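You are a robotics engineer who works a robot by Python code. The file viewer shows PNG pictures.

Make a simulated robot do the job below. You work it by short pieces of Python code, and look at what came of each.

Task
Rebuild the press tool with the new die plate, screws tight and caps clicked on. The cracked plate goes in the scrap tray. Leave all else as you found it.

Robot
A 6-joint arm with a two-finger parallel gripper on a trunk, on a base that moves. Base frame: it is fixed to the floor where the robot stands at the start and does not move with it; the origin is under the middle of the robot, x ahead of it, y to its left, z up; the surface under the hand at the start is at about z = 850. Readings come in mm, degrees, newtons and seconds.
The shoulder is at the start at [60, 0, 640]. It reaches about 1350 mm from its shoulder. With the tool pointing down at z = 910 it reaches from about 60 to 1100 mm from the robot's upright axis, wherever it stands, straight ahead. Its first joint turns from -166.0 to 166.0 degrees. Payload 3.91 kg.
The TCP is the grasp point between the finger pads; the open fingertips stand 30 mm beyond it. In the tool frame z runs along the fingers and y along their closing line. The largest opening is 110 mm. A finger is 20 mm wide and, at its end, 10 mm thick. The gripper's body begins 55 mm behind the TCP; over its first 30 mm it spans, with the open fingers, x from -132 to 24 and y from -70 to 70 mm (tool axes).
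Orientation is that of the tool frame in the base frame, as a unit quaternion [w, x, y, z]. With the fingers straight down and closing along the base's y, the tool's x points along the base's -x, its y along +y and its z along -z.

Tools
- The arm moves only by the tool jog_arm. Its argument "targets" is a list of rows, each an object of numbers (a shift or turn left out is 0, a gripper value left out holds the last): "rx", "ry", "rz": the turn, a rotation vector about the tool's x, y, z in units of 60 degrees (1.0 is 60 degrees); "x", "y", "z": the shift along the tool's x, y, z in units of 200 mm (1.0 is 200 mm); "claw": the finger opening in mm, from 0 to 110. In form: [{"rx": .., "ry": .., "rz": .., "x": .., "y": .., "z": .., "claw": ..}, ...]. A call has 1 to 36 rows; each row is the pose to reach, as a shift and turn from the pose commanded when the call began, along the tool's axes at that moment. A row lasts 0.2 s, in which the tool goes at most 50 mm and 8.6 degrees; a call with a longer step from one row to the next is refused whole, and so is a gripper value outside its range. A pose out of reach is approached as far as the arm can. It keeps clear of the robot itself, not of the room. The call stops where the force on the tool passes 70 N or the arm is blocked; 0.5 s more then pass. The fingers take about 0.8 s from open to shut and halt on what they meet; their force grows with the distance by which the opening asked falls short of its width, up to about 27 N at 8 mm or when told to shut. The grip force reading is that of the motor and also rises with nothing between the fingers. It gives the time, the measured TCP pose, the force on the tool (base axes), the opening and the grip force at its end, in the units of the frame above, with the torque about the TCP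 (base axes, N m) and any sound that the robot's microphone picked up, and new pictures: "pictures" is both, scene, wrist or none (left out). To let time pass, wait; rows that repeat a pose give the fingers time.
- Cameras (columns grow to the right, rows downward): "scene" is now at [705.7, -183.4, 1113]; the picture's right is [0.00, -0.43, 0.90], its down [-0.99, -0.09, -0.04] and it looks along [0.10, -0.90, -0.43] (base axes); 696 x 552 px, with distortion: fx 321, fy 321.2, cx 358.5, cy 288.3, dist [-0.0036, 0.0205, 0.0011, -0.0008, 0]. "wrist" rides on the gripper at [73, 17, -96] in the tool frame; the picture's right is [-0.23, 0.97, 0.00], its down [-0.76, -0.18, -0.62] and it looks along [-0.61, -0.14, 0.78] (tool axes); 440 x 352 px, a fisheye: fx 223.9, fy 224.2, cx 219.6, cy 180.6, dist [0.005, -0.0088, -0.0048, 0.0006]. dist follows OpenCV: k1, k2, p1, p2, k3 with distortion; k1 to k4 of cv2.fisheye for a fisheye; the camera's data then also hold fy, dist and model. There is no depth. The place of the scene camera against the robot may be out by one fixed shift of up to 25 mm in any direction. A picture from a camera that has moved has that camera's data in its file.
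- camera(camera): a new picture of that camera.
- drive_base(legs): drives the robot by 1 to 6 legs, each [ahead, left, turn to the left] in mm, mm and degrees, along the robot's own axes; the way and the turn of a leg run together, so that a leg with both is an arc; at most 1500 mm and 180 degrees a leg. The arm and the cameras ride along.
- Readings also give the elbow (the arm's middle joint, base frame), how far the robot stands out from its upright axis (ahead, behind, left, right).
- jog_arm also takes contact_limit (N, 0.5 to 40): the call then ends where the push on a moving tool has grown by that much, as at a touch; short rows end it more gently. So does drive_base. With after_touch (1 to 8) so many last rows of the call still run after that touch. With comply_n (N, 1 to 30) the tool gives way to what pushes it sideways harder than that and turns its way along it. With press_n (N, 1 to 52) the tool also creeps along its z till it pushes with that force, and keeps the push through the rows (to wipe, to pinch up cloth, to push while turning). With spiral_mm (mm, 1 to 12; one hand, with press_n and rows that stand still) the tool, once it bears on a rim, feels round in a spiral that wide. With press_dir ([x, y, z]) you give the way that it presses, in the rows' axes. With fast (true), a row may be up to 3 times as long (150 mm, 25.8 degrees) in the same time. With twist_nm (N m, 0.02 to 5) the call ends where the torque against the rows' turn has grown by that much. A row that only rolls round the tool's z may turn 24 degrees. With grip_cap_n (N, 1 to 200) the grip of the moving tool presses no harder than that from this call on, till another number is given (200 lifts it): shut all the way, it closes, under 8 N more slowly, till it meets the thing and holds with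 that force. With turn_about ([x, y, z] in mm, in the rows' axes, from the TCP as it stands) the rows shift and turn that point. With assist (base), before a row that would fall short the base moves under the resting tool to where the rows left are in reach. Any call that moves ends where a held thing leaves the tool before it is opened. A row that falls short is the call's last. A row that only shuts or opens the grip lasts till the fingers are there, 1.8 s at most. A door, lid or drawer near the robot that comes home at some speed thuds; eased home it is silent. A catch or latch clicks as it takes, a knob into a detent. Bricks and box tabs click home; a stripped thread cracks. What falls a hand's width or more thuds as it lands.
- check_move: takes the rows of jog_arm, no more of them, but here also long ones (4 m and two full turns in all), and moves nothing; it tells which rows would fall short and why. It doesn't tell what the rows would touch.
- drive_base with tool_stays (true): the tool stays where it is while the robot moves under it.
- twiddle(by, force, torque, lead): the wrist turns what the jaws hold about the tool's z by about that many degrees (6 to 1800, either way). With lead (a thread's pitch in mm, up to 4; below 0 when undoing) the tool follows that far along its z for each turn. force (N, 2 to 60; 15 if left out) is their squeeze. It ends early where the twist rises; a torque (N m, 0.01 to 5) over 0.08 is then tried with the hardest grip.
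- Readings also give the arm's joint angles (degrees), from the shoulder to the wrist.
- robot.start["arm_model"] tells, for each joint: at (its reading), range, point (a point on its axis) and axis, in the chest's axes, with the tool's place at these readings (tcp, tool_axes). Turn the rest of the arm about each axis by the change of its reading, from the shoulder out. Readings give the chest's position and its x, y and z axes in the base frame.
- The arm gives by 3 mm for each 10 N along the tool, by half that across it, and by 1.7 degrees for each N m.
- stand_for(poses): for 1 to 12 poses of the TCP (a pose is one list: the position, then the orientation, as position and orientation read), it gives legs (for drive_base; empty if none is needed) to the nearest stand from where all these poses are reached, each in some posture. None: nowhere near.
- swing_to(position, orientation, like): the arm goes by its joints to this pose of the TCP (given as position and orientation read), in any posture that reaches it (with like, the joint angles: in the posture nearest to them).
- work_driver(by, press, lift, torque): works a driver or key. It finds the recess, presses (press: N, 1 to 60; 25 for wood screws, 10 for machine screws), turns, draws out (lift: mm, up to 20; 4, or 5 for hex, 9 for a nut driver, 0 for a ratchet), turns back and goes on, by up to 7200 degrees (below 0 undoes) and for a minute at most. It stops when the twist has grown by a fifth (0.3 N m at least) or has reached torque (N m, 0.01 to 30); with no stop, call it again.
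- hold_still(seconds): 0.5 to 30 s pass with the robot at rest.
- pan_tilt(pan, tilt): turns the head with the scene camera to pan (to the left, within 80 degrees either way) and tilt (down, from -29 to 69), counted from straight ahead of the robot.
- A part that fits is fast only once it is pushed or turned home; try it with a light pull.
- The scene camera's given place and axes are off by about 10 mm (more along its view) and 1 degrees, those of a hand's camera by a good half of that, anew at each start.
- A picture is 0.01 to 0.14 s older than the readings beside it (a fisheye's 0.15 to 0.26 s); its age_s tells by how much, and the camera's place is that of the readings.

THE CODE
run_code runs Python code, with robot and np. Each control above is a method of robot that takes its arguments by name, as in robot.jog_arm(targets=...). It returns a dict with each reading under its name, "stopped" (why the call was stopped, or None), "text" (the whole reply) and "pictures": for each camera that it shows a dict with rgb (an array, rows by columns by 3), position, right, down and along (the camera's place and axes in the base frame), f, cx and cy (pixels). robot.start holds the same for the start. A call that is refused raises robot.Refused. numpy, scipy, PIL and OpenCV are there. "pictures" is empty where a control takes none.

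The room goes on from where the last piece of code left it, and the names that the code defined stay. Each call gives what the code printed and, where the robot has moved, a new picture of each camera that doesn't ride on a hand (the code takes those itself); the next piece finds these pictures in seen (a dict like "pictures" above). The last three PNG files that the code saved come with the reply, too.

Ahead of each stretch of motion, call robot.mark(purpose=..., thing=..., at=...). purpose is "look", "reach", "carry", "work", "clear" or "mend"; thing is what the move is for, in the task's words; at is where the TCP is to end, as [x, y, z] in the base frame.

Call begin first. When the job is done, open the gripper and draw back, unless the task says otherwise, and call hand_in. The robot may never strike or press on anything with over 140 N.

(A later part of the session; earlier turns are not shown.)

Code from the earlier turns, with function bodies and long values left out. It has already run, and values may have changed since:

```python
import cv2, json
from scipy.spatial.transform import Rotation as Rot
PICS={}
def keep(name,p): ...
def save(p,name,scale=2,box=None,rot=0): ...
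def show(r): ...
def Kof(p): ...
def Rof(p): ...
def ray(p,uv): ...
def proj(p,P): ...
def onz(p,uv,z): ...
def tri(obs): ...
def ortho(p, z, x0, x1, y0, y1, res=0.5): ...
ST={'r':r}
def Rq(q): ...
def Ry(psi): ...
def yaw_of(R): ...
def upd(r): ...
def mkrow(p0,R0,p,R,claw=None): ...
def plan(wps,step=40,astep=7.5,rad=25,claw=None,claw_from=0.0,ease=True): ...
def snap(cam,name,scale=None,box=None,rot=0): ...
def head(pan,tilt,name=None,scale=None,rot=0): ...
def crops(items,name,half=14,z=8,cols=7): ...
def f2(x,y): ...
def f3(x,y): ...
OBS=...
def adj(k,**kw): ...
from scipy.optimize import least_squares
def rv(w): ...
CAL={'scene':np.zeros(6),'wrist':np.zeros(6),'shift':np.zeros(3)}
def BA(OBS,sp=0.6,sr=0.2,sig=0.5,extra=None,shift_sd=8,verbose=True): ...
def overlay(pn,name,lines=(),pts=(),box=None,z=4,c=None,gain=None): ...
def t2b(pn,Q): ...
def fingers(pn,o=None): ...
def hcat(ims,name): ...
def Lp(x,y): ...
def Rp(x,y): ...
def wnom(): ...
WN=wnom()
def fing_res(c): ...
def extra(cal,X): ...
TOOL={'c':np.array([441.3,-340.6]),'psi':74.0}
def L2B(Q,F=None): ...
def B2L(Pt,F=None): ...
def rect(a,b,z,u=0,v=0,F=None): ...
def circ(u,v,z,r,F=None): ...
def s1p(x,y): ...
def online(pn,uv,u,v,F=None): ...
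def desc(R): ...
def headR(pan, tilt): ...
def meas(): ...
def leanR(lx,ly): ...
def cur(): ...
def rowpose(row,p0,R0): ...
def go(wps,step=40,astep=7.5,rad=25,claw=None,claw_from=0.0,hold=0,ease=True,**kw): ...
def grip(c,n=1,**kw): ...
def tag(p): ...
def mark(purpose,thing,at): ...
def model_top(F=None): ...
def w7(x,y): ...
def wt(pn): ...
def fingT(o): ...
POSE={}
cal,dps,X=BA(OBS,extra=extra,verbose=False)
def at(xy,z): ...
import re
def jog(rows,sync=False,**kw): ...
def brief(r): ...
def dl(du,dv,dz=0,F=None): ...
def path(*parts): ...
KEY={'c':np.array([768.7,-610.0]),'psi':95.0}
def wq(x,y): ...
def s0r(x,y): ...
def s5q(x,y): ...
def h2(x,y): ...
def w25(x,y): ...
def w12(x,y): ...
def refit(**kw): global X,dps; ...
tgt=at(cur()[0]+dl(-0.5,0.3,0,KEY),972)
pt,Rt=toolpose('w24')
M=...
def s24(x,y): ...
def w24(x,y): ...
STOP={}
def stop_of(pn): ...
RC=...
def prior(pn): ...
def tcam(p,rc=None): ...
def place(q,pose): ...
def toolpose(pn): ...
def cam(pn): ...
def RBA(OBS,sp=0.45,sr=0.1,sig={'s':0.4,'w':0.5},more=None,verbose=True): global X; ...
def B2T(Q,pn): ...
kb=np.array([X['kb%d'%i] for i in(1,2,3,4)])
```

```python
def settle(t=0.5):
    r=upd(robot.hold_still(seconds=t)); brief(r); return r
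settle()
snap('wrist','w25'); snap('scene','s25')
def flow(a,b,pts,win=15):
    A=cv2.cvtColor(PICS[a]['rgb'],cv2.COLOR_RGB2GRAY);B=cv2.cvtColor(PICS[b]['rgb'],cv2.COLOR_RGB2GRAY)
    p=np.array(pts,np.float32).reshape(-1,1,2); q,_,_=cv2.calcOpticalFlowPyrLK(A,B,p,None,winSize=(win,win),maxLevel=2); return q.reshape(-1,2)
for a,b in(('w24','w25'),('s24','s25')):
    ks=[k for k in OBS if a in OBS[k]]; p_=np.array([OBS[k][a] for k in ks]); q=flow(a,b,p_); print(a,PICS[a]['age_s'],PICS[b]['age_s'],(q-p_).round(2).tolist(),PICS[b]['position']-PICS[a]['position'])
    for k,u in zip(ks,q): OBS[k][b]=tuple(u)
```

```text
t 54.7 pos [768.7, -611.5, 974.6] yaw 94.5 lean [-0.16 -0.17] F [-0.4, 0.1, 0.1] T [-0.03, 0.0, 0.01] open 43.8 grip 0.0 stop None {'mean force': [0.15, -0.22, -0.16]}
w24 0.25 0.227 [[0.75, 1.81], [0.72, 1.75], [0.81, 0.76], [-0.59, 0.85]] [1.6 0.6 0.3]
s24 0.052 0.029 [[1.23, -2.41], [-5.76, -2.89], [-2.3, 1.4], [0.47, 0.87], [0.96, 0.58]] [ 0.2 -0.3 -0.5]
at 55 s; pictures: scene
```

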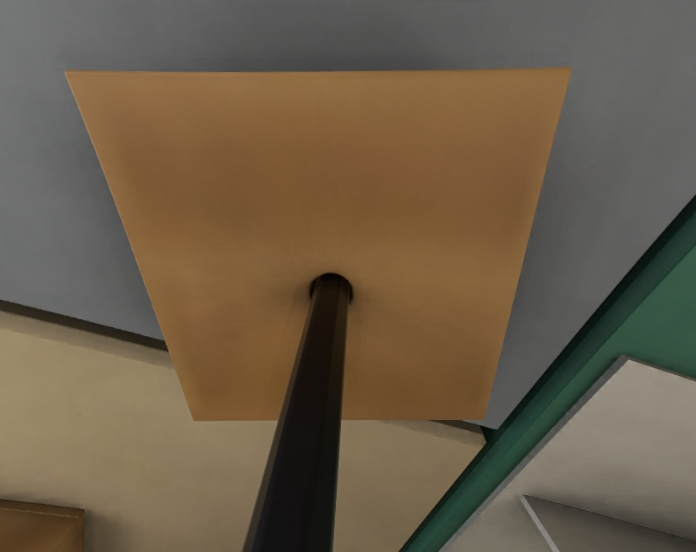

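```python
LOOSE={'w12','w14','w16','w19','w23','w24','w7','w8','w10','w18','w20'}
def stop_of(pn):
    n=int(re.sub(r'\D','',pn)); n={1:0,2:0,3:0,5:4,6:4}.get(n,n); return n+0.5 if pn in LOOSE else n
for k in OBS:
    for pn in('w12','w14','w16','w24'): OBS[k].pop(pn,None)
RBA(OBS,sp=0.5,sr=0.1)
print(fing_res(tcam('w0')))
kb=np.array([X['kb%d'%i] for i in(1,2,3,4)]); print(B2L(kb,KEY)); print('block middle in tool',B2T(kb.mean(0),'s25'),tcam('s25')['position'])
def shaft(pn,rows,lo=200,hi=420,thr=None):
    g=cv2.cvtColor(PICS[pn]['rgb'],cv2.COLOR_RGB2GRAY).astype(float); out=[]
    for v in rows:
        L=g[v-1:v+2,lo:hi].mean(0); m=np.argmin(L); t=thr or (np.median(L)+L[m]+20)/2
        a=m
        while L[a]<t: a-=1
        b=m
        while L[b]<t: b+=1
        out.append((lo+a+(L[a]-t)/(L[a]-L[a+1]),lo+b-(L[b]-t)/(L[b]-L[b-1]),v))
    return np.array(out)
e=shaft('s25',[320,360,400,450,500,540]); print(e)
c=tcam('s25')
for a,b,v in e:
    d=ray(c,[(a,v),(b,v)]); m=d.mean(0); t=-c['position'][0]/m[0]; print((c['position']+t*m).round(2),'width %.2f'%(np.linalg.norm(d[0]-d[1])*t))
```

```text
wp [ 75.59  12.74 -88.1 ] dR [ 0.   -0.04 -0.06] piv [ -85.4    -0.36 -110.85] off [  4.2  -17.82 153.01] rot [ 0.4  -0.49  0.46] 
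sd [0.32 0.28 0.63 0.11 0.08 0.08 0.79 0.53 0.85 0.5  0.74 0.58 0.07 0.09 0.05] cost 45.1 171
s0 [-0.26  0.37  0.1  -0.01  0.02 -0.01] n 16 med 0.14 []
s1 [-0.26  0.37  0.1  -0.01  0.02 -0.01] n 12 med 0.12 []
s10 [ 0.26 -0.49 -0.09 -0.    0.02  0.02] n 4 med 0.11 []
s12 [-0.53 -0.08 -0.02 -0.    0.02 -0.01] n 1 med 0.04 []
s14 [ 0.5   0.14 -0.11  0.01 -0.02  0.01] n 1 med 0.05 []
s19 [ 0.11 -0.12  0.13 -0.02 -0.01  0.01] n 1 med 0.07 []
s2 [-0.26  0.37  0.1  -0.01  0.02 -0.01] n 6 med 0.07 []
s23 [-0.07 -0.48 -0.29 -0.04 -0.01  0.13] n 3 med 0.61 []
s24 [ 0.21  0.77  1.04  0.04 -0.   -0.06] n 5 med 0.13 []
s25 [-0.05  0.15 -0.29  0.04  0.01 -0.06] n 5 med 0.13 []
s3 [-0.26  0.37  0.1  -0.01  0.02 -0.01] n 4 med 0.19 []
s4 [ 0.12 -0.24  0.14 -0.03 -0.02  0.03] n 3 med 0.11 []
s5 [ 0.12 -0.24  0.14 -0.03 -0.02  0.03] n 17 med 0.14 []
s6 [ 0.12 -0.24  0.14 -0.03 -0.02  0.03] n 8 med 0.09 []
s7 [ 0.29  0.52 -0.04  0.01 -0.05 -0.01] n 3 med 0.10 []
w0 [-0.26  0.37  0.1  -0.01  0.02 -0.01] n 20 med 0.32 []
w19 [-0.26  0.09 -0.3   0.03  0.08 -0.  ] n 8 med 0.16 []
w23 [-0.33 -0.63 -0.27 -0.08  0.03  0.  ] n 7 med 0.24 []
w25 [-0.05  0.15 -0.29  0.04  0.01 -0.06] n 4 med 0.47 []
w4 [ 0.12 -0.24  0.14 -0.03 -0.02  0.03] n 5 med 0.14 []
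[ 0.06 -0.21  0.6   0.63 -0.5   0.07 -0.45  0.35 -0.42 -0.64  1.19  0.5   0.99  1.04 -1.02 -1.33]
[[ 33.44 -34.12 887.31]
 [ 34.16  35.77 887.68]
 [-35.59  36.65 887.93]
 [-36.27 -33.83 887.89]]
block middle in tool [-0.43  0.72 86.61] [-29.29  -4.81  32.6 ]
[[305.41 347.   320.  ]
 [294.65 344.39 360.  ]
 [283.91 341.87 400.  ]
 [270.13 338.61 450.  ]
 [256.34 335.4  500.  ]
 [245.2  332.57 540.  ]]
[ 0.    0.95 77.37] width 6.87
[-0.    0.94 67.34] width 6.83
[-0.    0.93 60.19] width 6.80
[ 0.    0.94 53.7 ] width 6.80
[ 0.    0.94 48.96] width 6.79
[ 0.    0.95 46.01] width 6.77
at 55 s; pictures: none, as the robot has not moved
```

```python
POSE['key']=(cur()[0].copy(),cur()[1].copy())
mark('carry','hex key',cur()[0]+[0,0,130])
grip(0,n=2)
snap('scene','s26');snap('wrist','w26')
go([(cur()[0]+[0,0,40],None)],step=12,ease=False,hold=2)
snap('scene','s27')
overlay('s27','a.png',box=(230,200,430,450),z=4,gain=0.7)
overlay('s19','b.png',box=(200,0,500,400),z=3,gain=0.5)
```

```text
t 55.7 pos [768.9, -611.7, 974.7] yaw 94.5 lean [-0.16 -0.17] F [-0.3, -0.7, -0.4] T [-0.04, -0.01, -0.03] open 15.5 grip 26.5 stop None {'mean force': [-0.06, 0.15, 0.01]}
   meas-cmd [ 0.46 -1.18  2.7 ] cmd local [-169.27 -388.97  972.  ]
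t 57.0 pos [766.1, -612.7, 1013.4] yaw 94.5 lean [-0.16 -0.01] F [0.4, 0.4, -1.0] T [0.0, 0.0, -0.02] open 15.5 grip 26.9 stop None {'mean force': [-0.04, -0.04, -0.01]}
   meas-cmd [-2.34 -2.18  1.4 ] cmd local [-169.27 -388.97 1012.  ]
at 57 s; pictures: scene, a.png, b.png
```

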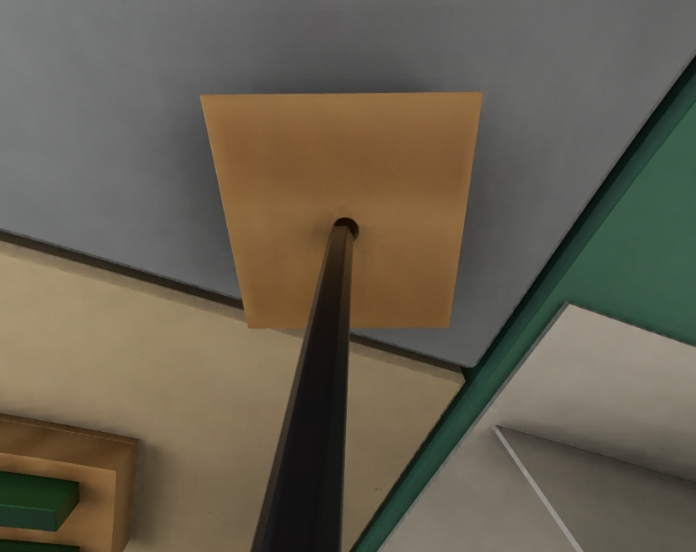

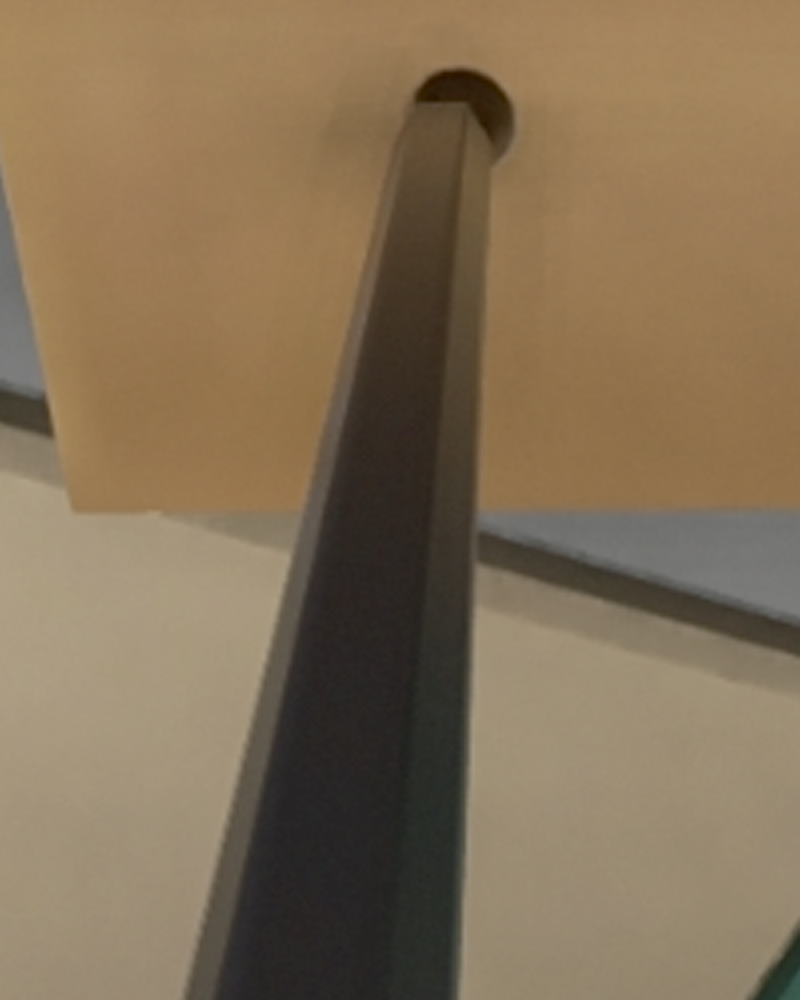

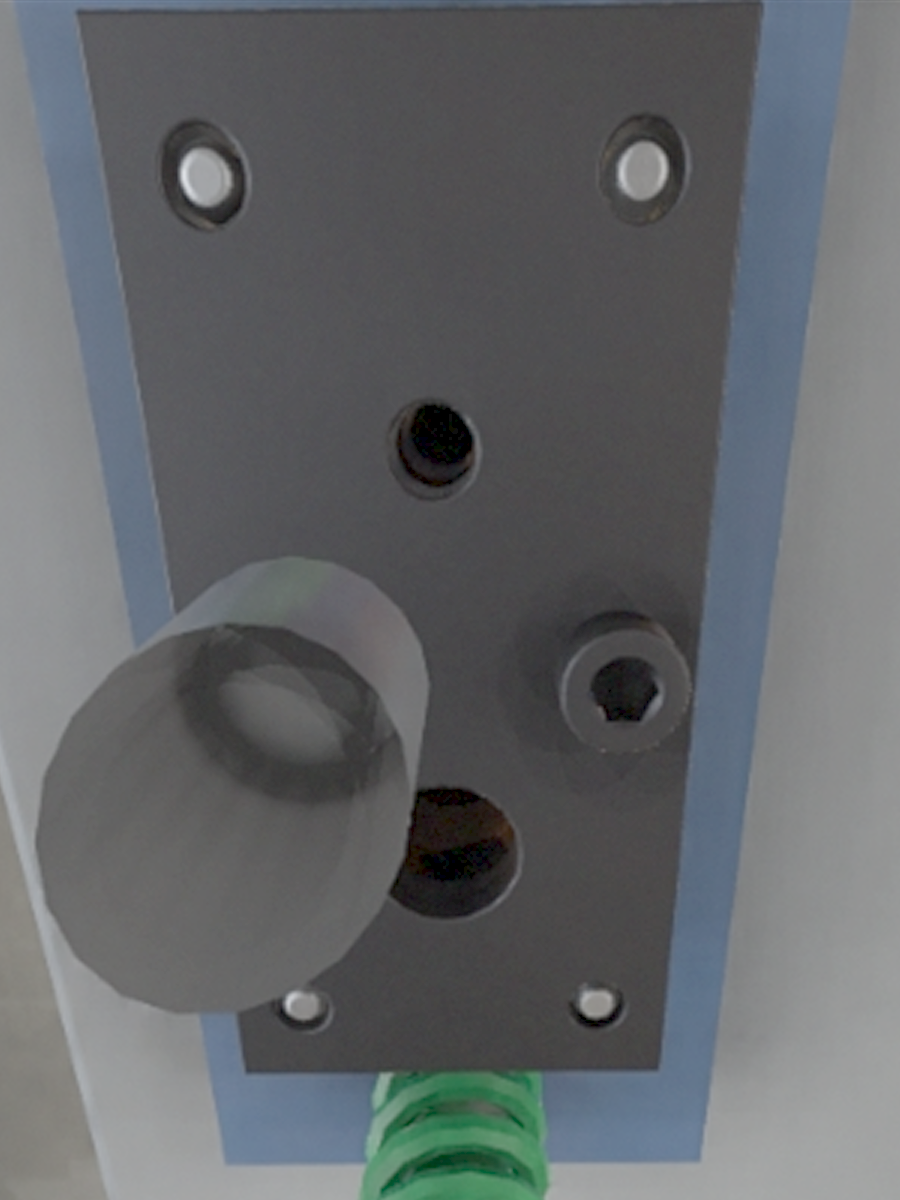

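```python
def s19(x,y): return (200+x/3,y/3)
def s18(x,y): return (x/2,y/2)
OBS['scR']={'s18':s18(978,827),'s19':s19(626,690),'s1':s1p(895,396)}
OBS['pinFR']={'s18':s18(871,1079),'s19':s19(596,1002),'s1':s1p(1002,354)}
OBS['pinFL']={'s18':s18(491,1080),'s19':s19(301,1004)}
OBS['pinNR']={'s19':s19(643,171),'s1':s1p(675,393)}
OBS['stSm']={'s18':s18(628,408),'s19':s19(434,449)}; OBS.pop('stSm')
OBS['stNR']={'s19':s19(763,2),'s1':s1p(643,342)}
OBS['stFR']={'s19':s19(659,1070),'s1':s1p(1054,311)}
OBS['baseFL']={'s19':s19(225,1165)}
RBA(OBS,sp=0.5,sr=0.1,verbose=False)
for k in ['scR','pinFR','pinFL','pinNR','stNR','stFR','baseTR','baseTL','baseFR','topTR','topTL','topFR']: print(k,B2L(X[k]))
zs=X['scR'][2]
print('scL',B2L(onz(cam('s18'),s18(305,831),zs)))
zt=X['stFR'][2]
print('stripper',B2L(onz(cam('s19'),[s19(78,11),s19(763,2),s19(659,1070),s19(246,1073),s19(203,175),s19(644,169),s19(597,1005),s19(303,1007),s19(434,449),s19(446,853)],zt)))
c=tcam('s27')
e=shaft('s27',[260,300,400,450,500,540],lo=230,hi=380,thr=75); print(e)
for a,b,v in e:
    d=ray(c,[(a,v),(b,v)]); m=d.mean(0); t=(-0.4-c['position'][0])/m[0]; print((c['position']+t*m).round(2),'width %.2f'%(np.linalg.norm(d[0]-d[1])*t))
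d=ray(c,[(334.25,225.5),(346.25,225.5)]); t=(-3.4-c['position'][0])/d[:,0]; print(c['position']+d*t[:,None])
print(B2T(X['kb1'],'s26'))
```

```text
wp [ 75.59  12.74 -88.12] dR [0. 0. 0.] piv [ -85.4    -0.37 -110.84] off [  4.19 -17.8  153.  ] rot [ 0.41 -0.49  0.46] 
sd [0.32 0.28 0.63 0.11 0.08 0.08 0.79 0.53 0.84 0.5  0.74 0.57 0.07 0.09 0.05] cost 47.9 181
scR [  0.19 -17.19 914.44]
pinFR [-43.84 -16.91 906.59]
pinFL [-43.73  21.06 906.55]
pinNR [ 44.11 -17.11 906.56]
stNR [ 54.94 -26.05 906.31]
stFR [-54.26 -25.73 907.36]
baseTR [105.06 -42.91 873.23]
baseTL [104.69  46.46 873.11]
baseFR [-104.6   -43.06  873.19]
topTR [ 99.68 -26.05 948.99]
topTL [ 99.73  29.37 949.11]
topFR [-98.16 -25.72 949.38]
scL [[  0.3   21.82 914.44]]
stripper [[ 54.71  29.33 907.36]
 [ 54.68 -25.81 907.36]
 [-54.3  -25.76 907.36]
 [-54.26  29.42 907.36]
 [ 44.14  20.96 907.36]
 [ 44.14 -17.07 907.36]
 [-43.65 -17.01 907.36]
 [-43.58  20.77 907.36]
 [ 22.28   1.77 907.36]
 [-21.62   1.79 907.36]]
[[322.5  352.1  260.  ]
 [312.48 350.6  300.  ]
 [288.42 346.5  400.  ]
 [275.85 344.45 450.  ]
 [262.73 342.77 500.  ]
 [252.42 341.33 540.  ]]
[ -0.4    0.62 102.17] width 6.91
[-0.4   0.51 83.3 ] width 6.90
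[-0.4   0.33 59.78] width 6.73
[-0.4   0.3  53.39] width 6.73
[-0.4   0.28 48.71] width 6.79
[-0.4   0.26 45.8 ] width 6.81
[[ -3.4    2.43 119.96]
 [ -3.4   -0.92 119.85]]
[-35.59 -33.93  87.24]
at 57 s; pictures: none, as the robot has not moved
```

```python
TOOL['c']=L2B([0.2,1.8,0])[:2]; print(TOOL)
TIP=np.array([-0.4,0.75,120.])
def tcp_for(tip,psi): return np.array(tip)-Ry(psi)@TIP
BIAS=np.array([-1.4,-0.4,1.0])
tg=tcp_for(L2B([0,-19,922]),-46)-BIAS
mark('carry','hex key',tg)
go([(at(cur()[0],1070),None),(at(tg,1070),-46),(tg,-46)],rad=30,astep=8,hold=3)
snap('scene','s28')
def hexa(u,v,z,r=3.46,a0=30,F=None): t=np.radians(a0+60*np.arange(7)); return L2B(np.c_[u+r*np.cos(t),v+r*np.sin(t),np.full(7,z)],F)
def model_stack(z=907): return [rect(55,27.5,z)]+[circ(a,b,z,3.4) for a in(44,-44) for b in(19,-19)]+[circ(-22,0,z,9),circ(22,0,z,4.3)]
def T2B(Q,pn): p_,R_=toolpose(pn); return np.array(Q,float)@R_.T+p_
def tiphex(pn): t=np.radians(30+60*np.arange(7)); return T2B(TIP+np.c_[3.46*np.cos(t),3.46*np.sin(t),np.zeros(7)],pn)
overlay('s28','a.png',model_stack()+[circ(0,b,914.5,6.5) for b in(19,-19)]+[tiphex('s28')],box=(150,60,550,400),z=3.5,gain=0.55)
print(B2L(T2B(TIP,'s28')))
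```

```text
{'c': array([ 439.52, -339.91]), 'psi': 74.0}
t 61.9 pos [458.2, -344.5, 1041.5] yaw -45.9 lean [ 0.02 -0.26] F [0.0, -0.7, -0.7] T [-0.02, 0.03, 0.02] open 15.5 grip 27.0 stop None {'mean force': [0.22, 0.17, -0.9]}
   meas-cmd [-0.17  0.48  0.5 ] cmd local [   0.32  -19.51 1041.  ]
[  0.83 -20.19 921.5 ]
at 62 s; pictures: scene, a.png
```

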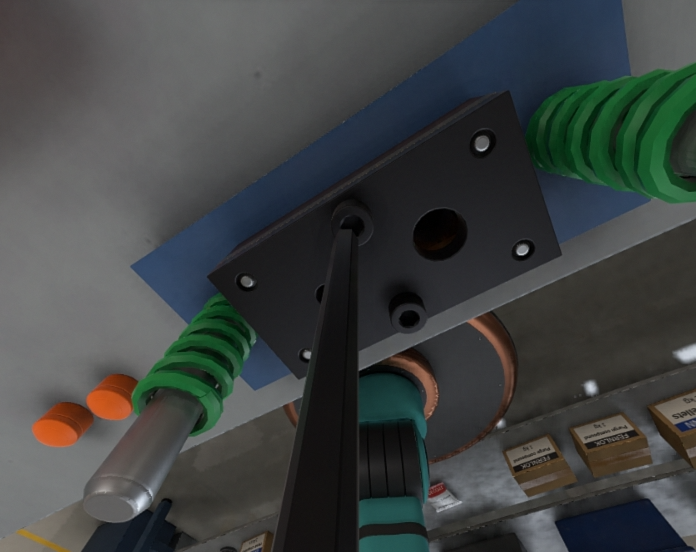

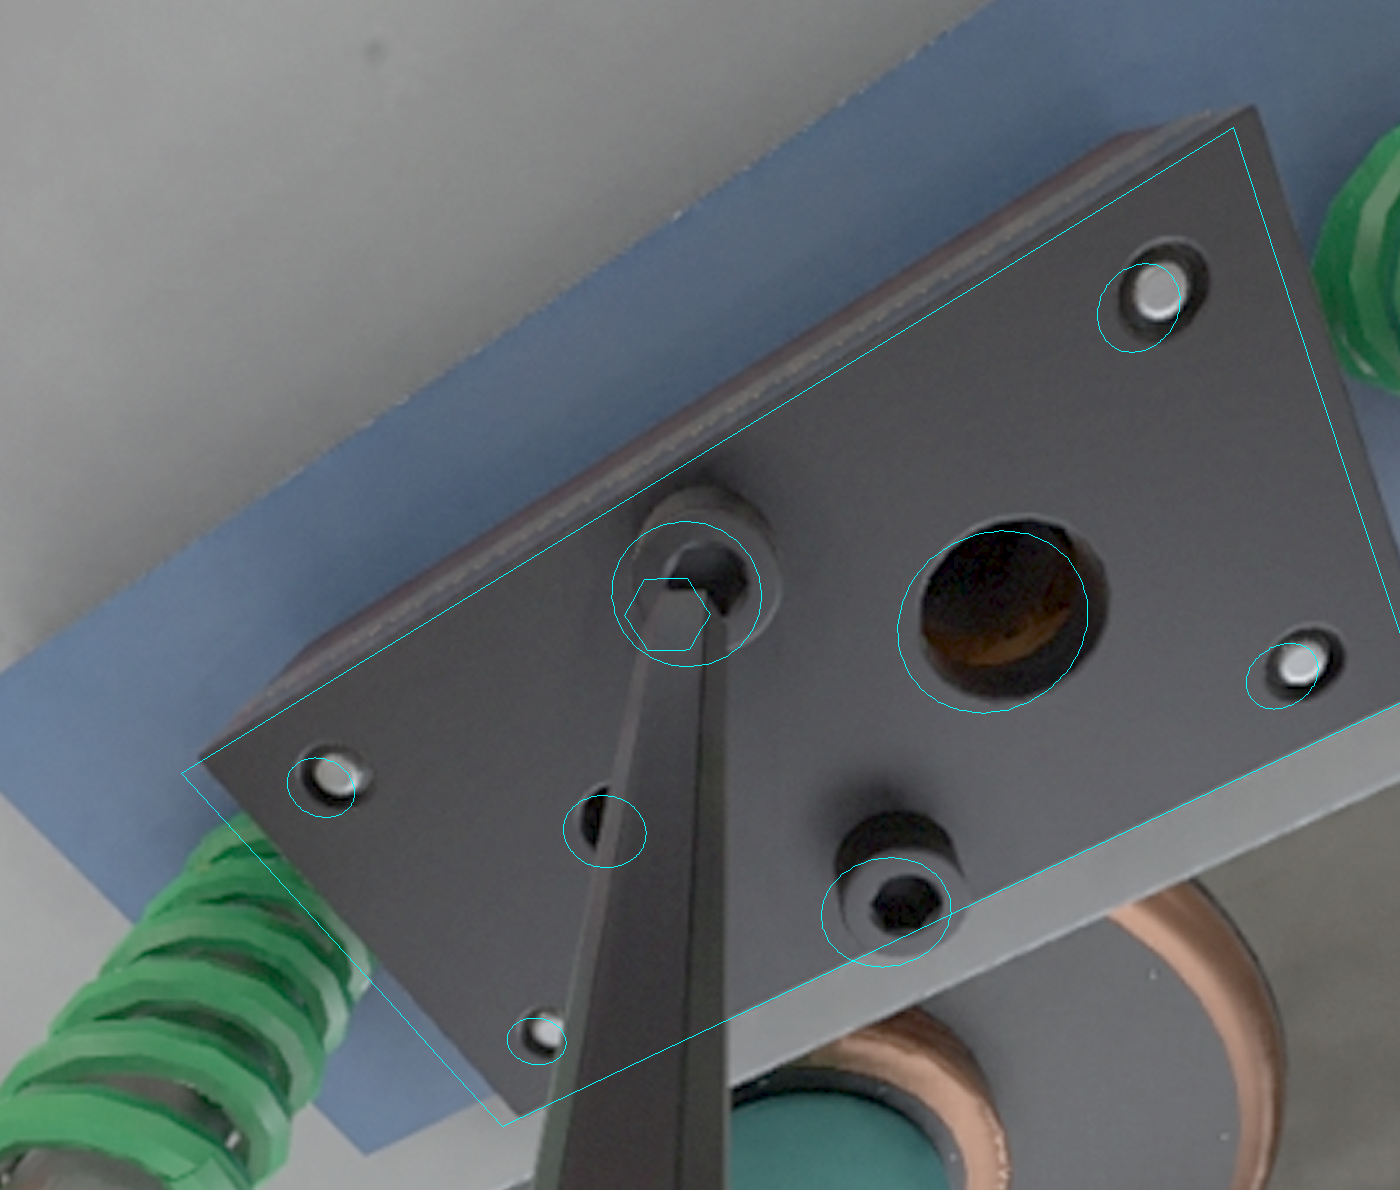

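```python
print(ST['r']['head pan, tilt'],PICS['s27']['head'])
def fitpose(pn,pts,uv,c0=None,w=None,prior_r=0.3,lines=()):
    """tool pose that makes known points fit the picture; lean held near the reading"""
    p0,R0=prior(pn); tc=tcam(pn); pts=np.array(pts,float); uv=np.array(uv,float)
    def f(x): return np.r_[(proj(place(tc,(p0+x[:3],rv(x[3:])@R0)),pts)-uv).ravel()/0.4,x[3:]/prior_r,x[:3]/5]
    so=least_squares(f,np.zeros(6)); x=so.x; STOP[stop_of(pn)]=(p0+x[:3],rv(x[3:])@R0)
    print('fit',x.round(2),'res',(so.fun[:2*len(pts)]*0.4).round(1)); return STOP[stop_of(pn)]
def q(x,y): return (150+x/3.5,60+y/3.5)
pts=L2B([[-44,-19,906.5],[-44,19,906.5],[44,-19,906.5],[0,19,914.5],[55,-27.5,907],[-55,-27.5,907],[55,27.5,907]])
uv=[q(1160,293),q(1300,664),q(336,776),q(906,903),q(196,756),q(1256,104),q(519,1117)]
fitpose('s28',pts,uv)
a=overlay('s28',None,[circ(0,-19,914.5,6.5),circ(0,-19,914.5,3.8)],box=(320,190,380,260),z=12,gain=0.5)
b=overlay('s27',None,box=(320,190,380,260),z=12,gain=0.7); hcat([a,b],'a.png')
a=overlay('s28',None,box=(230,470,380,552),z=5,gain=0.5)
b=overlay('s27',None,box=(230,470,380,552),z=5,gain=0.5); hcat([a,b],'b.png')
snap('wrist','w28'); hcat([overlay(n_,None,box=(150,80,300,260),z=5,gain=0.8) for n_ in ['w26','w28']],'c.png')
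```

```text
[-0.1, 28.0] [-0.1, 28.0]
fit [-0.22  1.74  0.15  0.14 -0.22 -0.07] res [-0.3 -0.6  0.2 -0.6  0.5 -0.7 -0.7 -0.2  0.2  1.3  0.6  0.7 -0.8  0.1]
at 62 s; pictures: a.png, b.png, c.png
```

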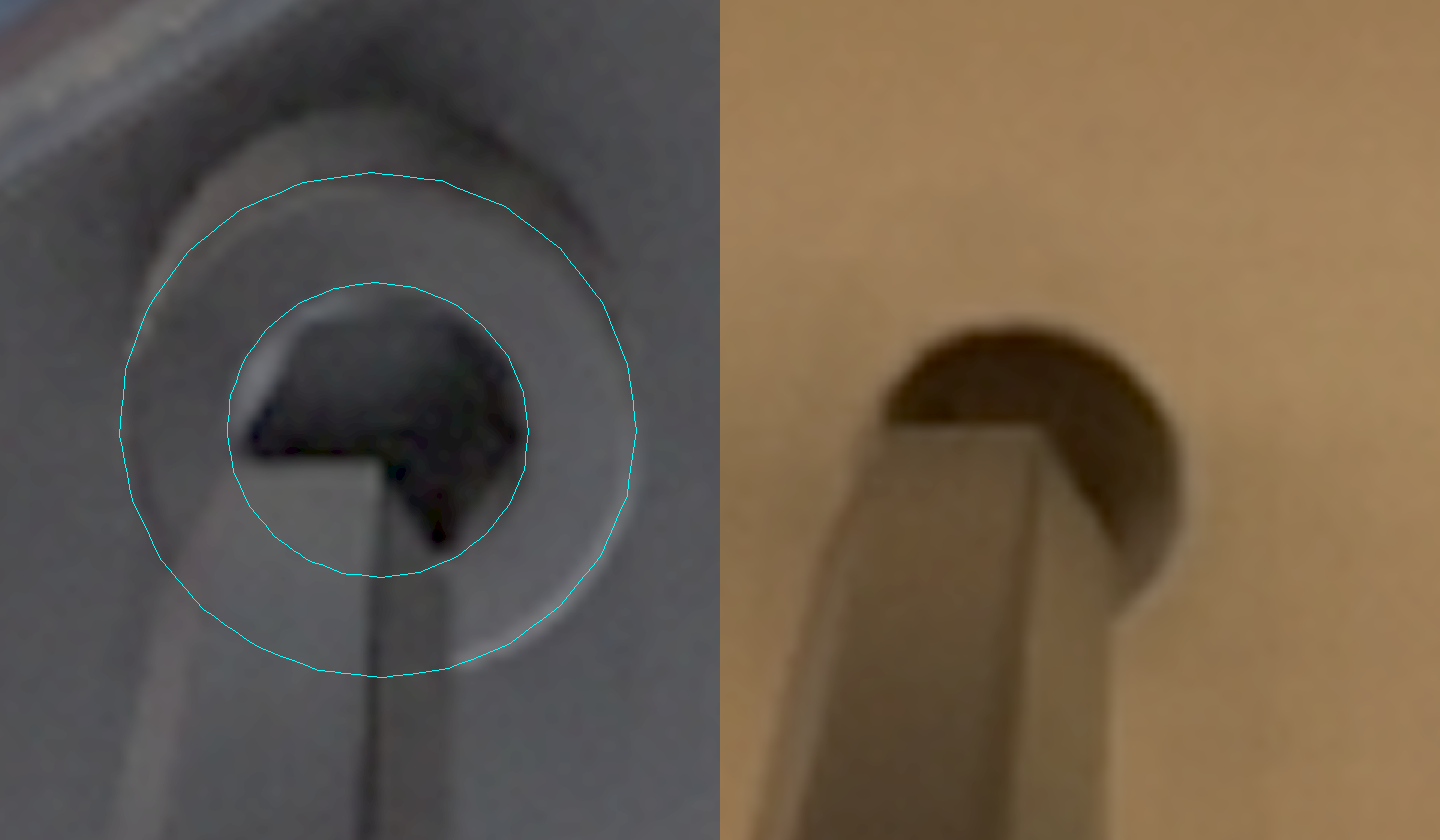

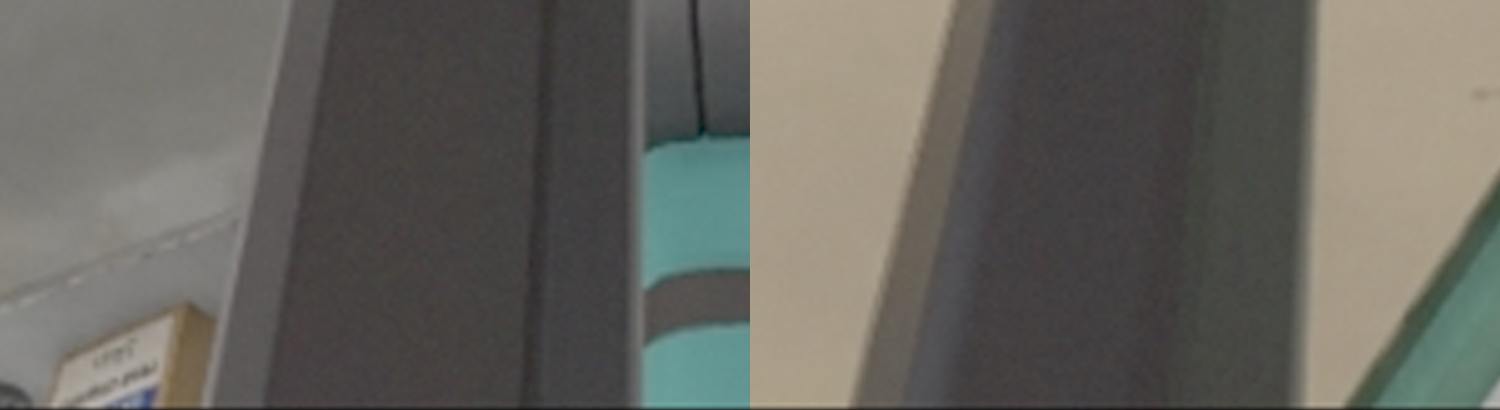

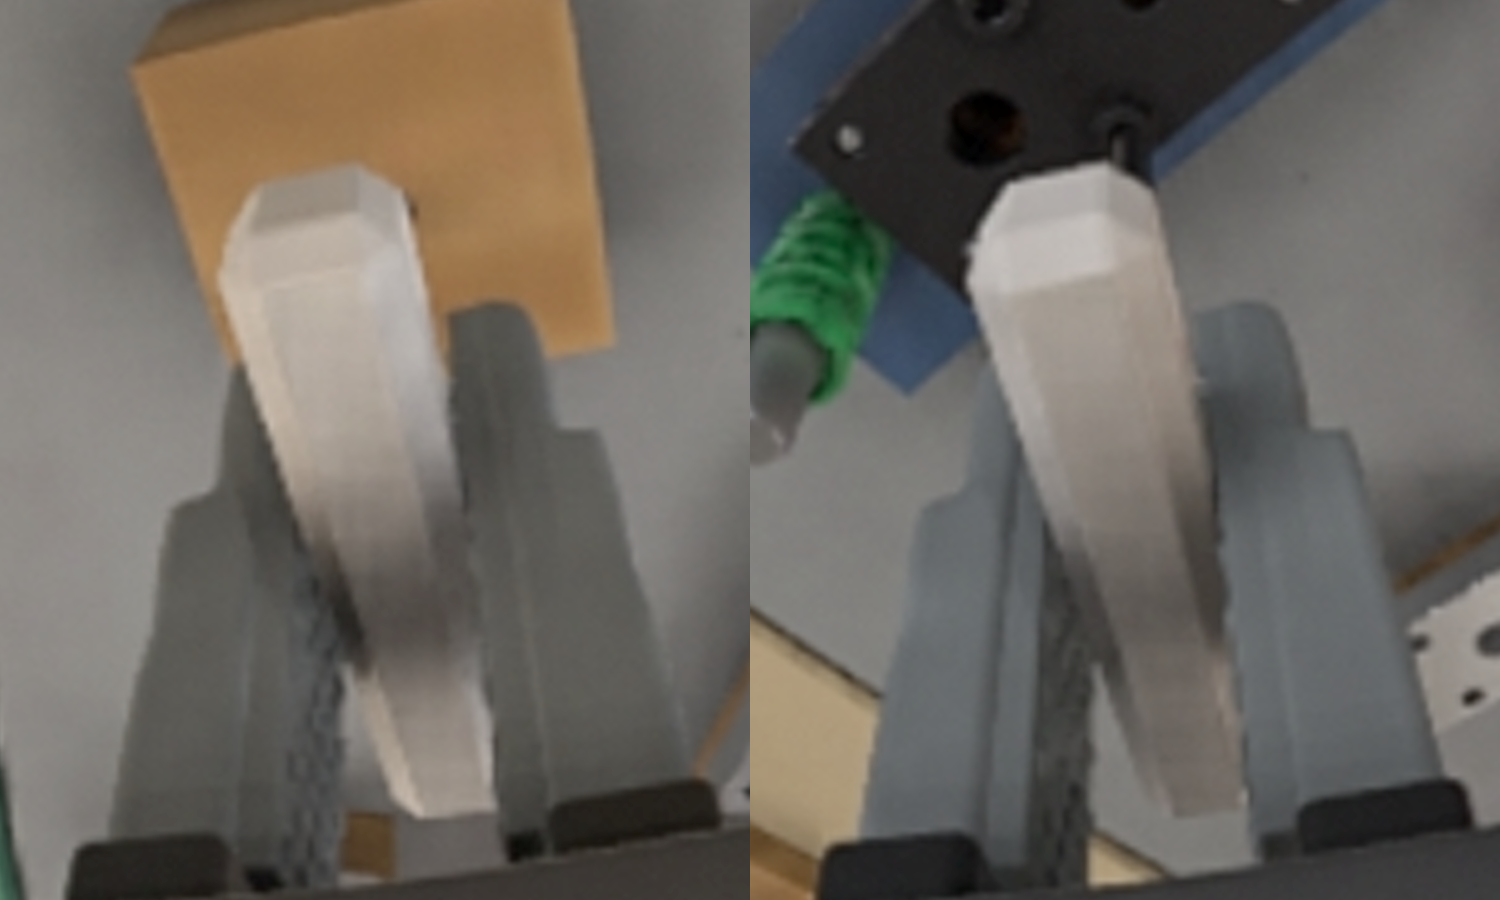

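```python
SH=np.array([0.93,-0.13,0.0])
def place(q,pose):
    q=dict(q); R=pose[1]@np.c_[q['right'],q['down'],q['along']]; q['position']=pose[0]+pose[1]@q['position']+(SH if q['model']!='fisheye' else 0); q['right'],q['down'],q['along']=R.T; return q
def tcs(pn):
    """camera in the tool frame, with the base-fixed shift"""
    q=tcam(pn)
    if q['model']!='fisheye': q['position']=q['position']+toolpose(pn)[1].T@SH
    return q
def q(x,y): return (150+x/3.5,60+y/3.5)
OBS['pinFR']['s28']=q(1160,293);OBS['pinFL']['s28']=q(1300,664);OBS['pinNR']['s28']=q(336,776);OBS['stNR']['s28']=q(196,756);OBS['stFR']['s28']=q(1256,104)
OBS['scL']={'s28':q(906,903),'s18':s18(305,831)};OBS['scR']['s28']=(320+381/12,190+432/12)
OBS['stNL']={'s28':q(519,1117),'s19':s19(78,11)};OBS['stFL']={'s28':(561.5,257),'s19':s19(246,1073)}
OBS['baseTR']['s28']=(130.5,266.5);OBS['baseTL']['s28']=q(370,1156)
def w28(x,y): return (150+(x-750)/5,80+y/5)
OBS['pinFL']['w28']=None;OBS['pinFL'].pop('w28');OBS['pinFR']['w28']=w28(849,138);OBS['baseFR']['w28']=w28(909,396);OBS['stFR']['w28']=w28(789,148)
STOP.pop(28)
RBA(OBS,sp=0.5,sr=0.1,verbose=False)
for k in ['scR','scL','pinFR','pinFL','pinNR','stNR','stFR','stNL','stFL','baseTR','baseTL','baseFR','topTR','topTL','topFR']: print(k,B2L(X[k]))
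for pn,uv,e in (('s27',(346.7,225.6),(253.6,341.2)),('s28',(352.0,228.3),(273,357.6))):
    c=tcs(pn); d=ray(c,[(e[0],545),(e[1],545)]); t=6.8/np.linalg.norm(d[0]-d[1]); ax=c['position']+t*d.mean(0); print(pn,'axis',ax)
    d=ray(c,uv)[0]; t=(120-c['position'][2])/d[2]; print('  tip',c['position']+t*d+[3,1.73,0])
print('screw in tool',B2T(X['scR'],'s28'),'pose-reading',toolpose('s28')[0]-PICS['s28']['tcp'])
```

```text
wp [ 75.83  12.71 -88.45] dR [ 0.02 -0.02 -0.06] piv [ -84.84    0.09 -111.63] off [  4.32 -18.02 153.47] rot [ 0.36 -0.51  0.48] 
sd [0.32 0.28 0.6  0.1  0.08 0.07 0.77 0.52 0.83 0.49 0.73 0.56 0.06 0.08 0.05] cost 113.2 206
w28 [-0.24  0.62  0.05  0.04 -0.01 -0.06] n 3 med 34.32 [('pinFR', 34.3), ('stFR', 48.7)]
scR [ -0.49 -19.54 914.74]
scL [ -0.51  19.22 914.62]
pinFR [-44.49 -19.28 906.87]
pinFL [-44.39  18.6  906.84]
pinNR [ 43.6  -19.46 907.02]
stNR [ 54.43 -28.39 906.77]
stFR [-55.32 -28.21 907.39]
stNL [ 54.42  27.31 906.99]
stFL [-54.63  27.08 908.36]
baseTR [104.15 -45.02 873.14]
baseTL [103.8   44.61 873.16]
baseFR [-105.25  -45.38  873.64]
topTR [ 98.87 -28.16 949.19]
topTL [ 98.94  27.34 949.37]
topFR [-98.85 -27.98 949.74]
s27 axis [ 1.12 -0.15 45.5 ]
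  tip [  0.63   0.34 120.  ]
s28 axis [ 1.05  0.07 45.88]
  tip [  0.48   0.37 120.  ]
screw in tool [ -1.14  -1.06 126.81] pose-reading [-0.24  0.62  0.05]
at 62 s; pictures: none, as the robot has not moved
```

```python
OBS['pinFL']['w28']=OBS['pinFR'].pop('w28');OBS['stFL']['w28']=OBS['stFR'].pop('w28')
RBA(OBS,sp=0.5,sr=0.1,verbose=False)
TOOL['c']=np.mean([X[k] for k in('pinFL','pinNR','scR','scL')],0)[:2]; print(TOOL)
TIP=np.array([0.55,0.35,120])
d=B2T(X['scR'],'s28')-TIP-[0,0,5]; print(d)
mark('work','screw',cur()[0]+cur()[1]@d)
go([(cur()[0]+cur()[1]@d,None)],ease=False,hold=1)
snap('scene','s29')
r=upd(robot.work_driver(by=-1800,press=10,lift=5)); print(r['text'])
snap('scene','s30'); snap('wrist','w30')
hcat([overlay(n_,None,box=(250,130,450,330),z=4,gain=0.55) for n_ in ['s29','s30']],'a.png')
```

```text
wp [ 75.83  12.72 -88.46] dR [ 0. -0. -0.] piv [ -84.91    0.03 -111.66] off [  4.29 -17.93 153.43] rot [ 0.36 -0.51  0.48] 
sd [0.32 0.28 0.6  0.1  0.08 0.07 0.76 0.52 0.83 0.49 0.72 0.56 0.06 0.08 0.05] cost 59.8 206
{'c': array([ 439.69, -340.43]), 'psi': 74.0}
[-1.71 -1.44  1.75]
t 62.8 pos [458.1, -346.1, 1038.8] yaw -45.9 lean [ 0.02 -0.26] F [0.4, -0.5, -0.6] T [-0.03, 0.03, 0.02] open 15.5 grip 26.8 stop None {}
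   meas-cmd [-0.42  1.11 -0.45] cmd local [  -1.33  -19.97 1039.25]
time_s: 116.1
position: [456.6, -345.5, 1037.3]
orientation: [-0.004, 0.719, -0.695, 0.002]
ft_force: [0.3, 0.0, 0.0]
wrist_torque: [-0.03, -0.01, -0.01]
opening: 15.5
grasp_force: 27.1
joint angles: [41.3, -7.0, 0.0, 100.7, 0.4, 85.9, -133.3]
elbow: [40.6, 18.4, 1234.6]
robot x, y, heading: [1.0, 1.9, 0.1]
stands out: [515.0, 305.0, 305.0, 447.0]
chest position: [62.7, 0.1, 639.2]
chest axes: [[1.0, 0.0, -0.0021], [0.0, 1.0, 0.001], [0.0021, -0.001, 1.0]]
head pan, tilt: [-0.1, 28.0]
turned: -653.0
at 116 s; pictures: scene, a.png
```

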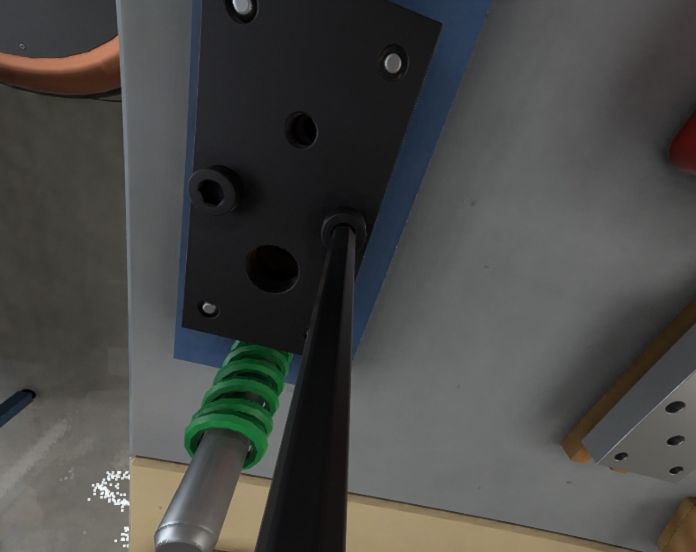

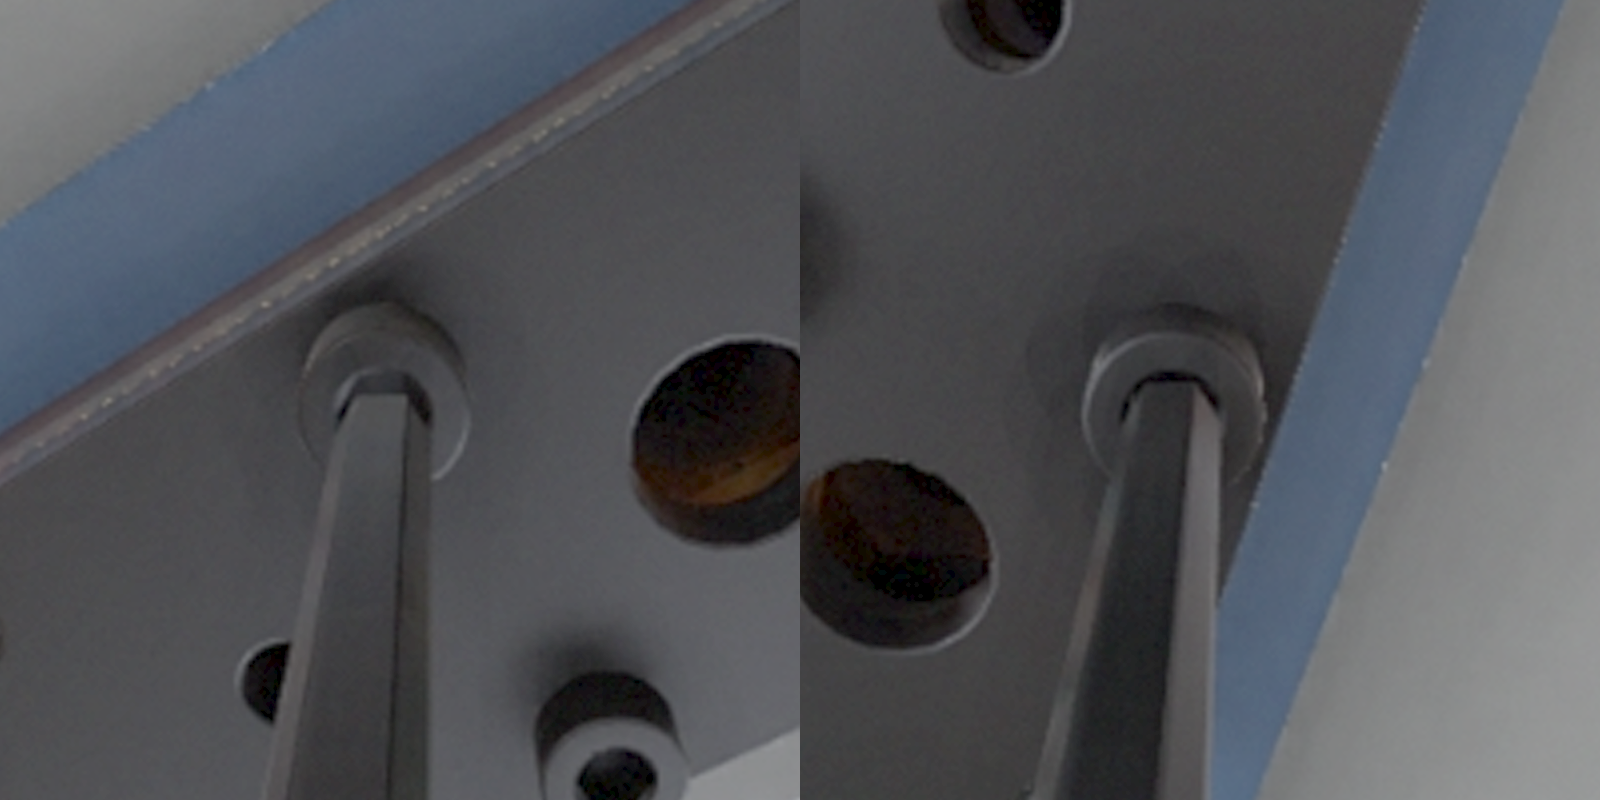

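```python
def sync():
    pm,Rm=meas(); ST['cmd']=(pm-np.array([-0.5,0,0.3]),Rm)
sync()
def edgepts(pn,c,circle_fn,n=48,span=3.0,sign=0,arc=None,gray=None):
    """edge points near the projection of a 3-D curve"""
    g=gray if gray is not None else cv2.GaussianBlur(cv2.cvtColor(PICS[pn]['rgb'],cv2.COLOR_RGB2GRAY).astype(np.float32),(0,0),0.6)
    ts=np.linspace(0,2*np.pi,n,endpoint=False) if arc is None else np.radians(np.linspace(arc[0],arc[1],n))
    uv=proj(c,circle_fn(ts)); uv2=proj(c,circle_fn(ts+1e-3)); tn=uv2-uv; tn/=np.linalg.norm(tn,axis=1)[:,None]; nr=np.c_[tn[:,1],-tn[:,0]]
    if ((uv-uv.mean(0))*nr).sum()<0: nr=-nr
    s_=np.arange(-span,span+.01,0.1); out=[]
    for u,nn in zip(uv,nr):
        P_=(u+s_[:,None]*nn).astype(np.float32); v=cv2.remap(g,P_[:,0:1],P_[:,1:2],cv2.INTER_CUBIC).ravel()
        dv=np.convolve(v,np.r_[np.ones(5),0,-np.ones(5)],'same'); dv[:6]=0;dv[-6:]=0
        k=np.argmax(np.abs(dv) if sign==0 else sign*dv); out.append(np.r_[P_[k],abs(dv[k])])
    return np.array(out)
def pinblob(pn,Q,r=7):
    """centre of the bright pin end near a 3-D point"""
    g=cv2.cvtColor(PICS[pn]['rgb'],cv2.COLOR_RGB2GRAY).astype(float); u=proj(cam(pn),Q)[0]
    for R_ in (r+8,r+3,r+2):
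        ys,xs=np.mgrid[0:g.shape[0],0:g.shape[1]]; m=(xs-u[0])**2+(ys-u[1])**2<R_**2
        t=(np.percentile(g[m],95)+np.percentile(g[m],15))/2; w=m&(g>t); u=np.array([xs[w].mean(),ys[w].mean()])
    return u
def fitstack(pn,which=((44,-19),(44,19),(-44,19),(-44,-19)),z=906.9,extra_=()):
    pts=[L2B([a,b,z]) for a,b in which]; uv=[pinblob(pn,Q) for Q in pts]
    for Q,u in extra_: pts.append(L2B(Q)); uv.append(u)
    return fitpose(pn,pts,uv)
fitstack('s30',((44,-19),(-44,19)),extra_=[([55,-27.7,907],(442.5,23)),([-55,27.7,907],(181.5,327)),([-105,45,873.2],(174,358))])
ims=[overlay('s30',None,[circ(0,-19.2,z,6.5),circ(0,-19.2,z-8,6.5)],box=(310,195,380,265),z=7,gain=0.5) for z in(914.7,917,920)]
ims2=overlay('s30',None,[circ(0,19.2,914.7,6.5),circ(0,19.2,906.7,6.5)],box=(180,155,250,225),z=7,gain=0.5)
hcat(ims+[ims2],'a.png'); print(B2L(T2B(TIP,'s30')),desc(toolpose('s30')[1]))
```

```text
fit [ 0.88 -0.04  0.88  0.08  0.28 -0.01] res [ 0.9  0.7  0.2  0.6 -0.8 -0.7  0.1 -0.4 -0.4 -0.2]
[ -0.18 -18.49 918.18] yaw 91.98 lean [0.13 0.19]
at 116 s; pictures: a.png
```

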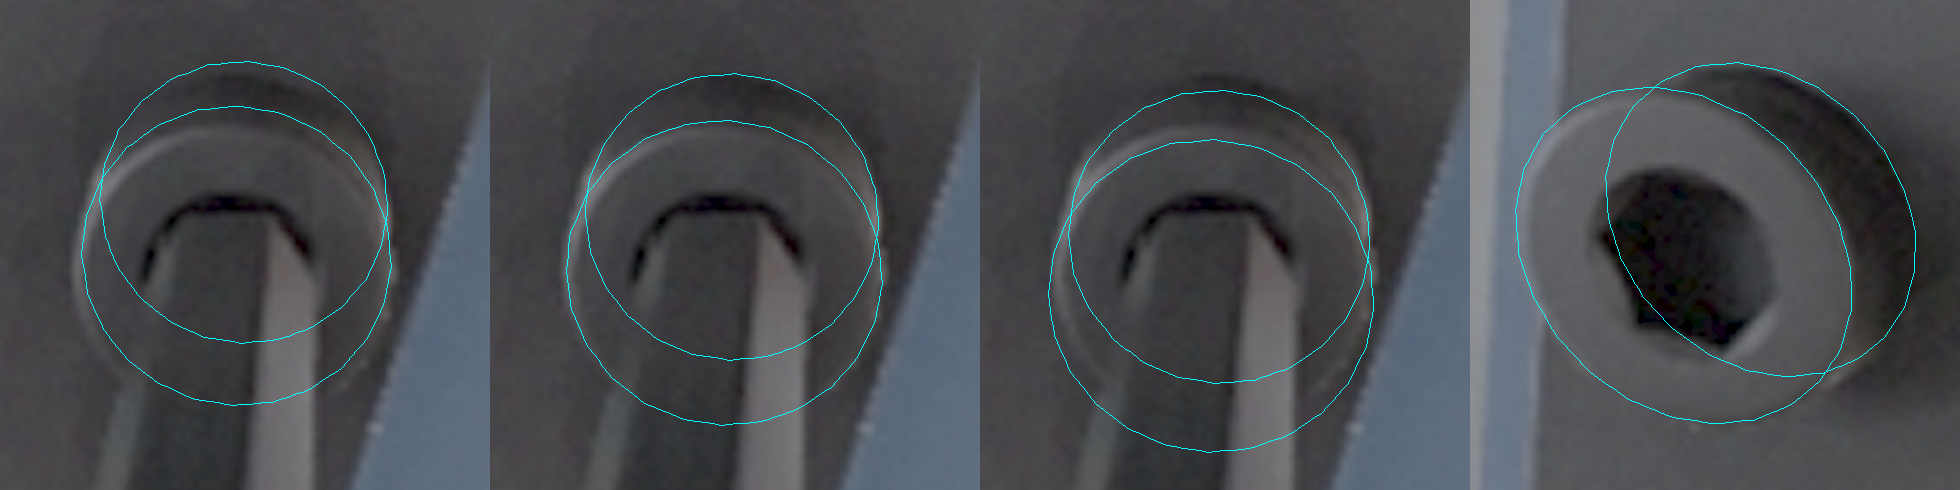

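```python
def rollrows(deg,step=23.5,z=0.0):
    T=abs(deg)/step; N=int(np.ceil(T+0.9)); wt=np.ones(N); wt[0]=0.6; wt[-1]=0.5
    return [dict(rz=float(a/60),z=z/200) for a in np.cumsum(wt)/wt.sum()*deg]
# level the hand, lift the tip 2.5 mm and put it over the screw's axis
tipw=T2B(TIP,'s30'); pt,Rt=toolpose('s30'); ST['cmd']=(pt.copy(),Rt.copy())
mark('work','screw',pt)
go([(np.r_[X['scR'][:2],920.5]-Ry(92)@[0.2,0.1,120],92.0)],ease=False)
rows=rollrows(243); print(robot.check_move(targets=rows)['text'])
jog(rows+[rows[-1]])
print(ST['r']['joint angles'])
snap('scene','s31')
overlay('s31','a.png',model_stack()+[circ(0,-19.2,917.2,6.5),tiphex('s31')],box=(150,60,550,400),z=3.5,gain=0.55)
```

```text
t 116.8 pos [457.0, -345.9, 1039.6] yaw 91.9 lean [0.48 0.17] F [-0.1, 0.0, -0.1] T [0.03, 0.01, 0.02] open 15.5 grip 27.2 stop None {}
   meas-cmd [-1.28 -0.32 -0.9 ] cmd local [   0.18  -19.29 1040.5 ]
every row is in reach
t 119.9 pos [458.0, -345.5, 1039.9] yaw -150.9 lean [0.11 0.03] F [0.3, 0.0, -0.9] T [-0.04, -0.01, -0.03] open 15.5 grip 26.9 stop None {}
   meas-cmd [-0.28  0.08 -0.6 ] cmd local [   0.18  -19.29 1040.5 ]
[41.2, -6.9, 0.0, 100.3, 0.1, 86.4, 109.7]
at 120 s; pictures: scene, a.png
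```

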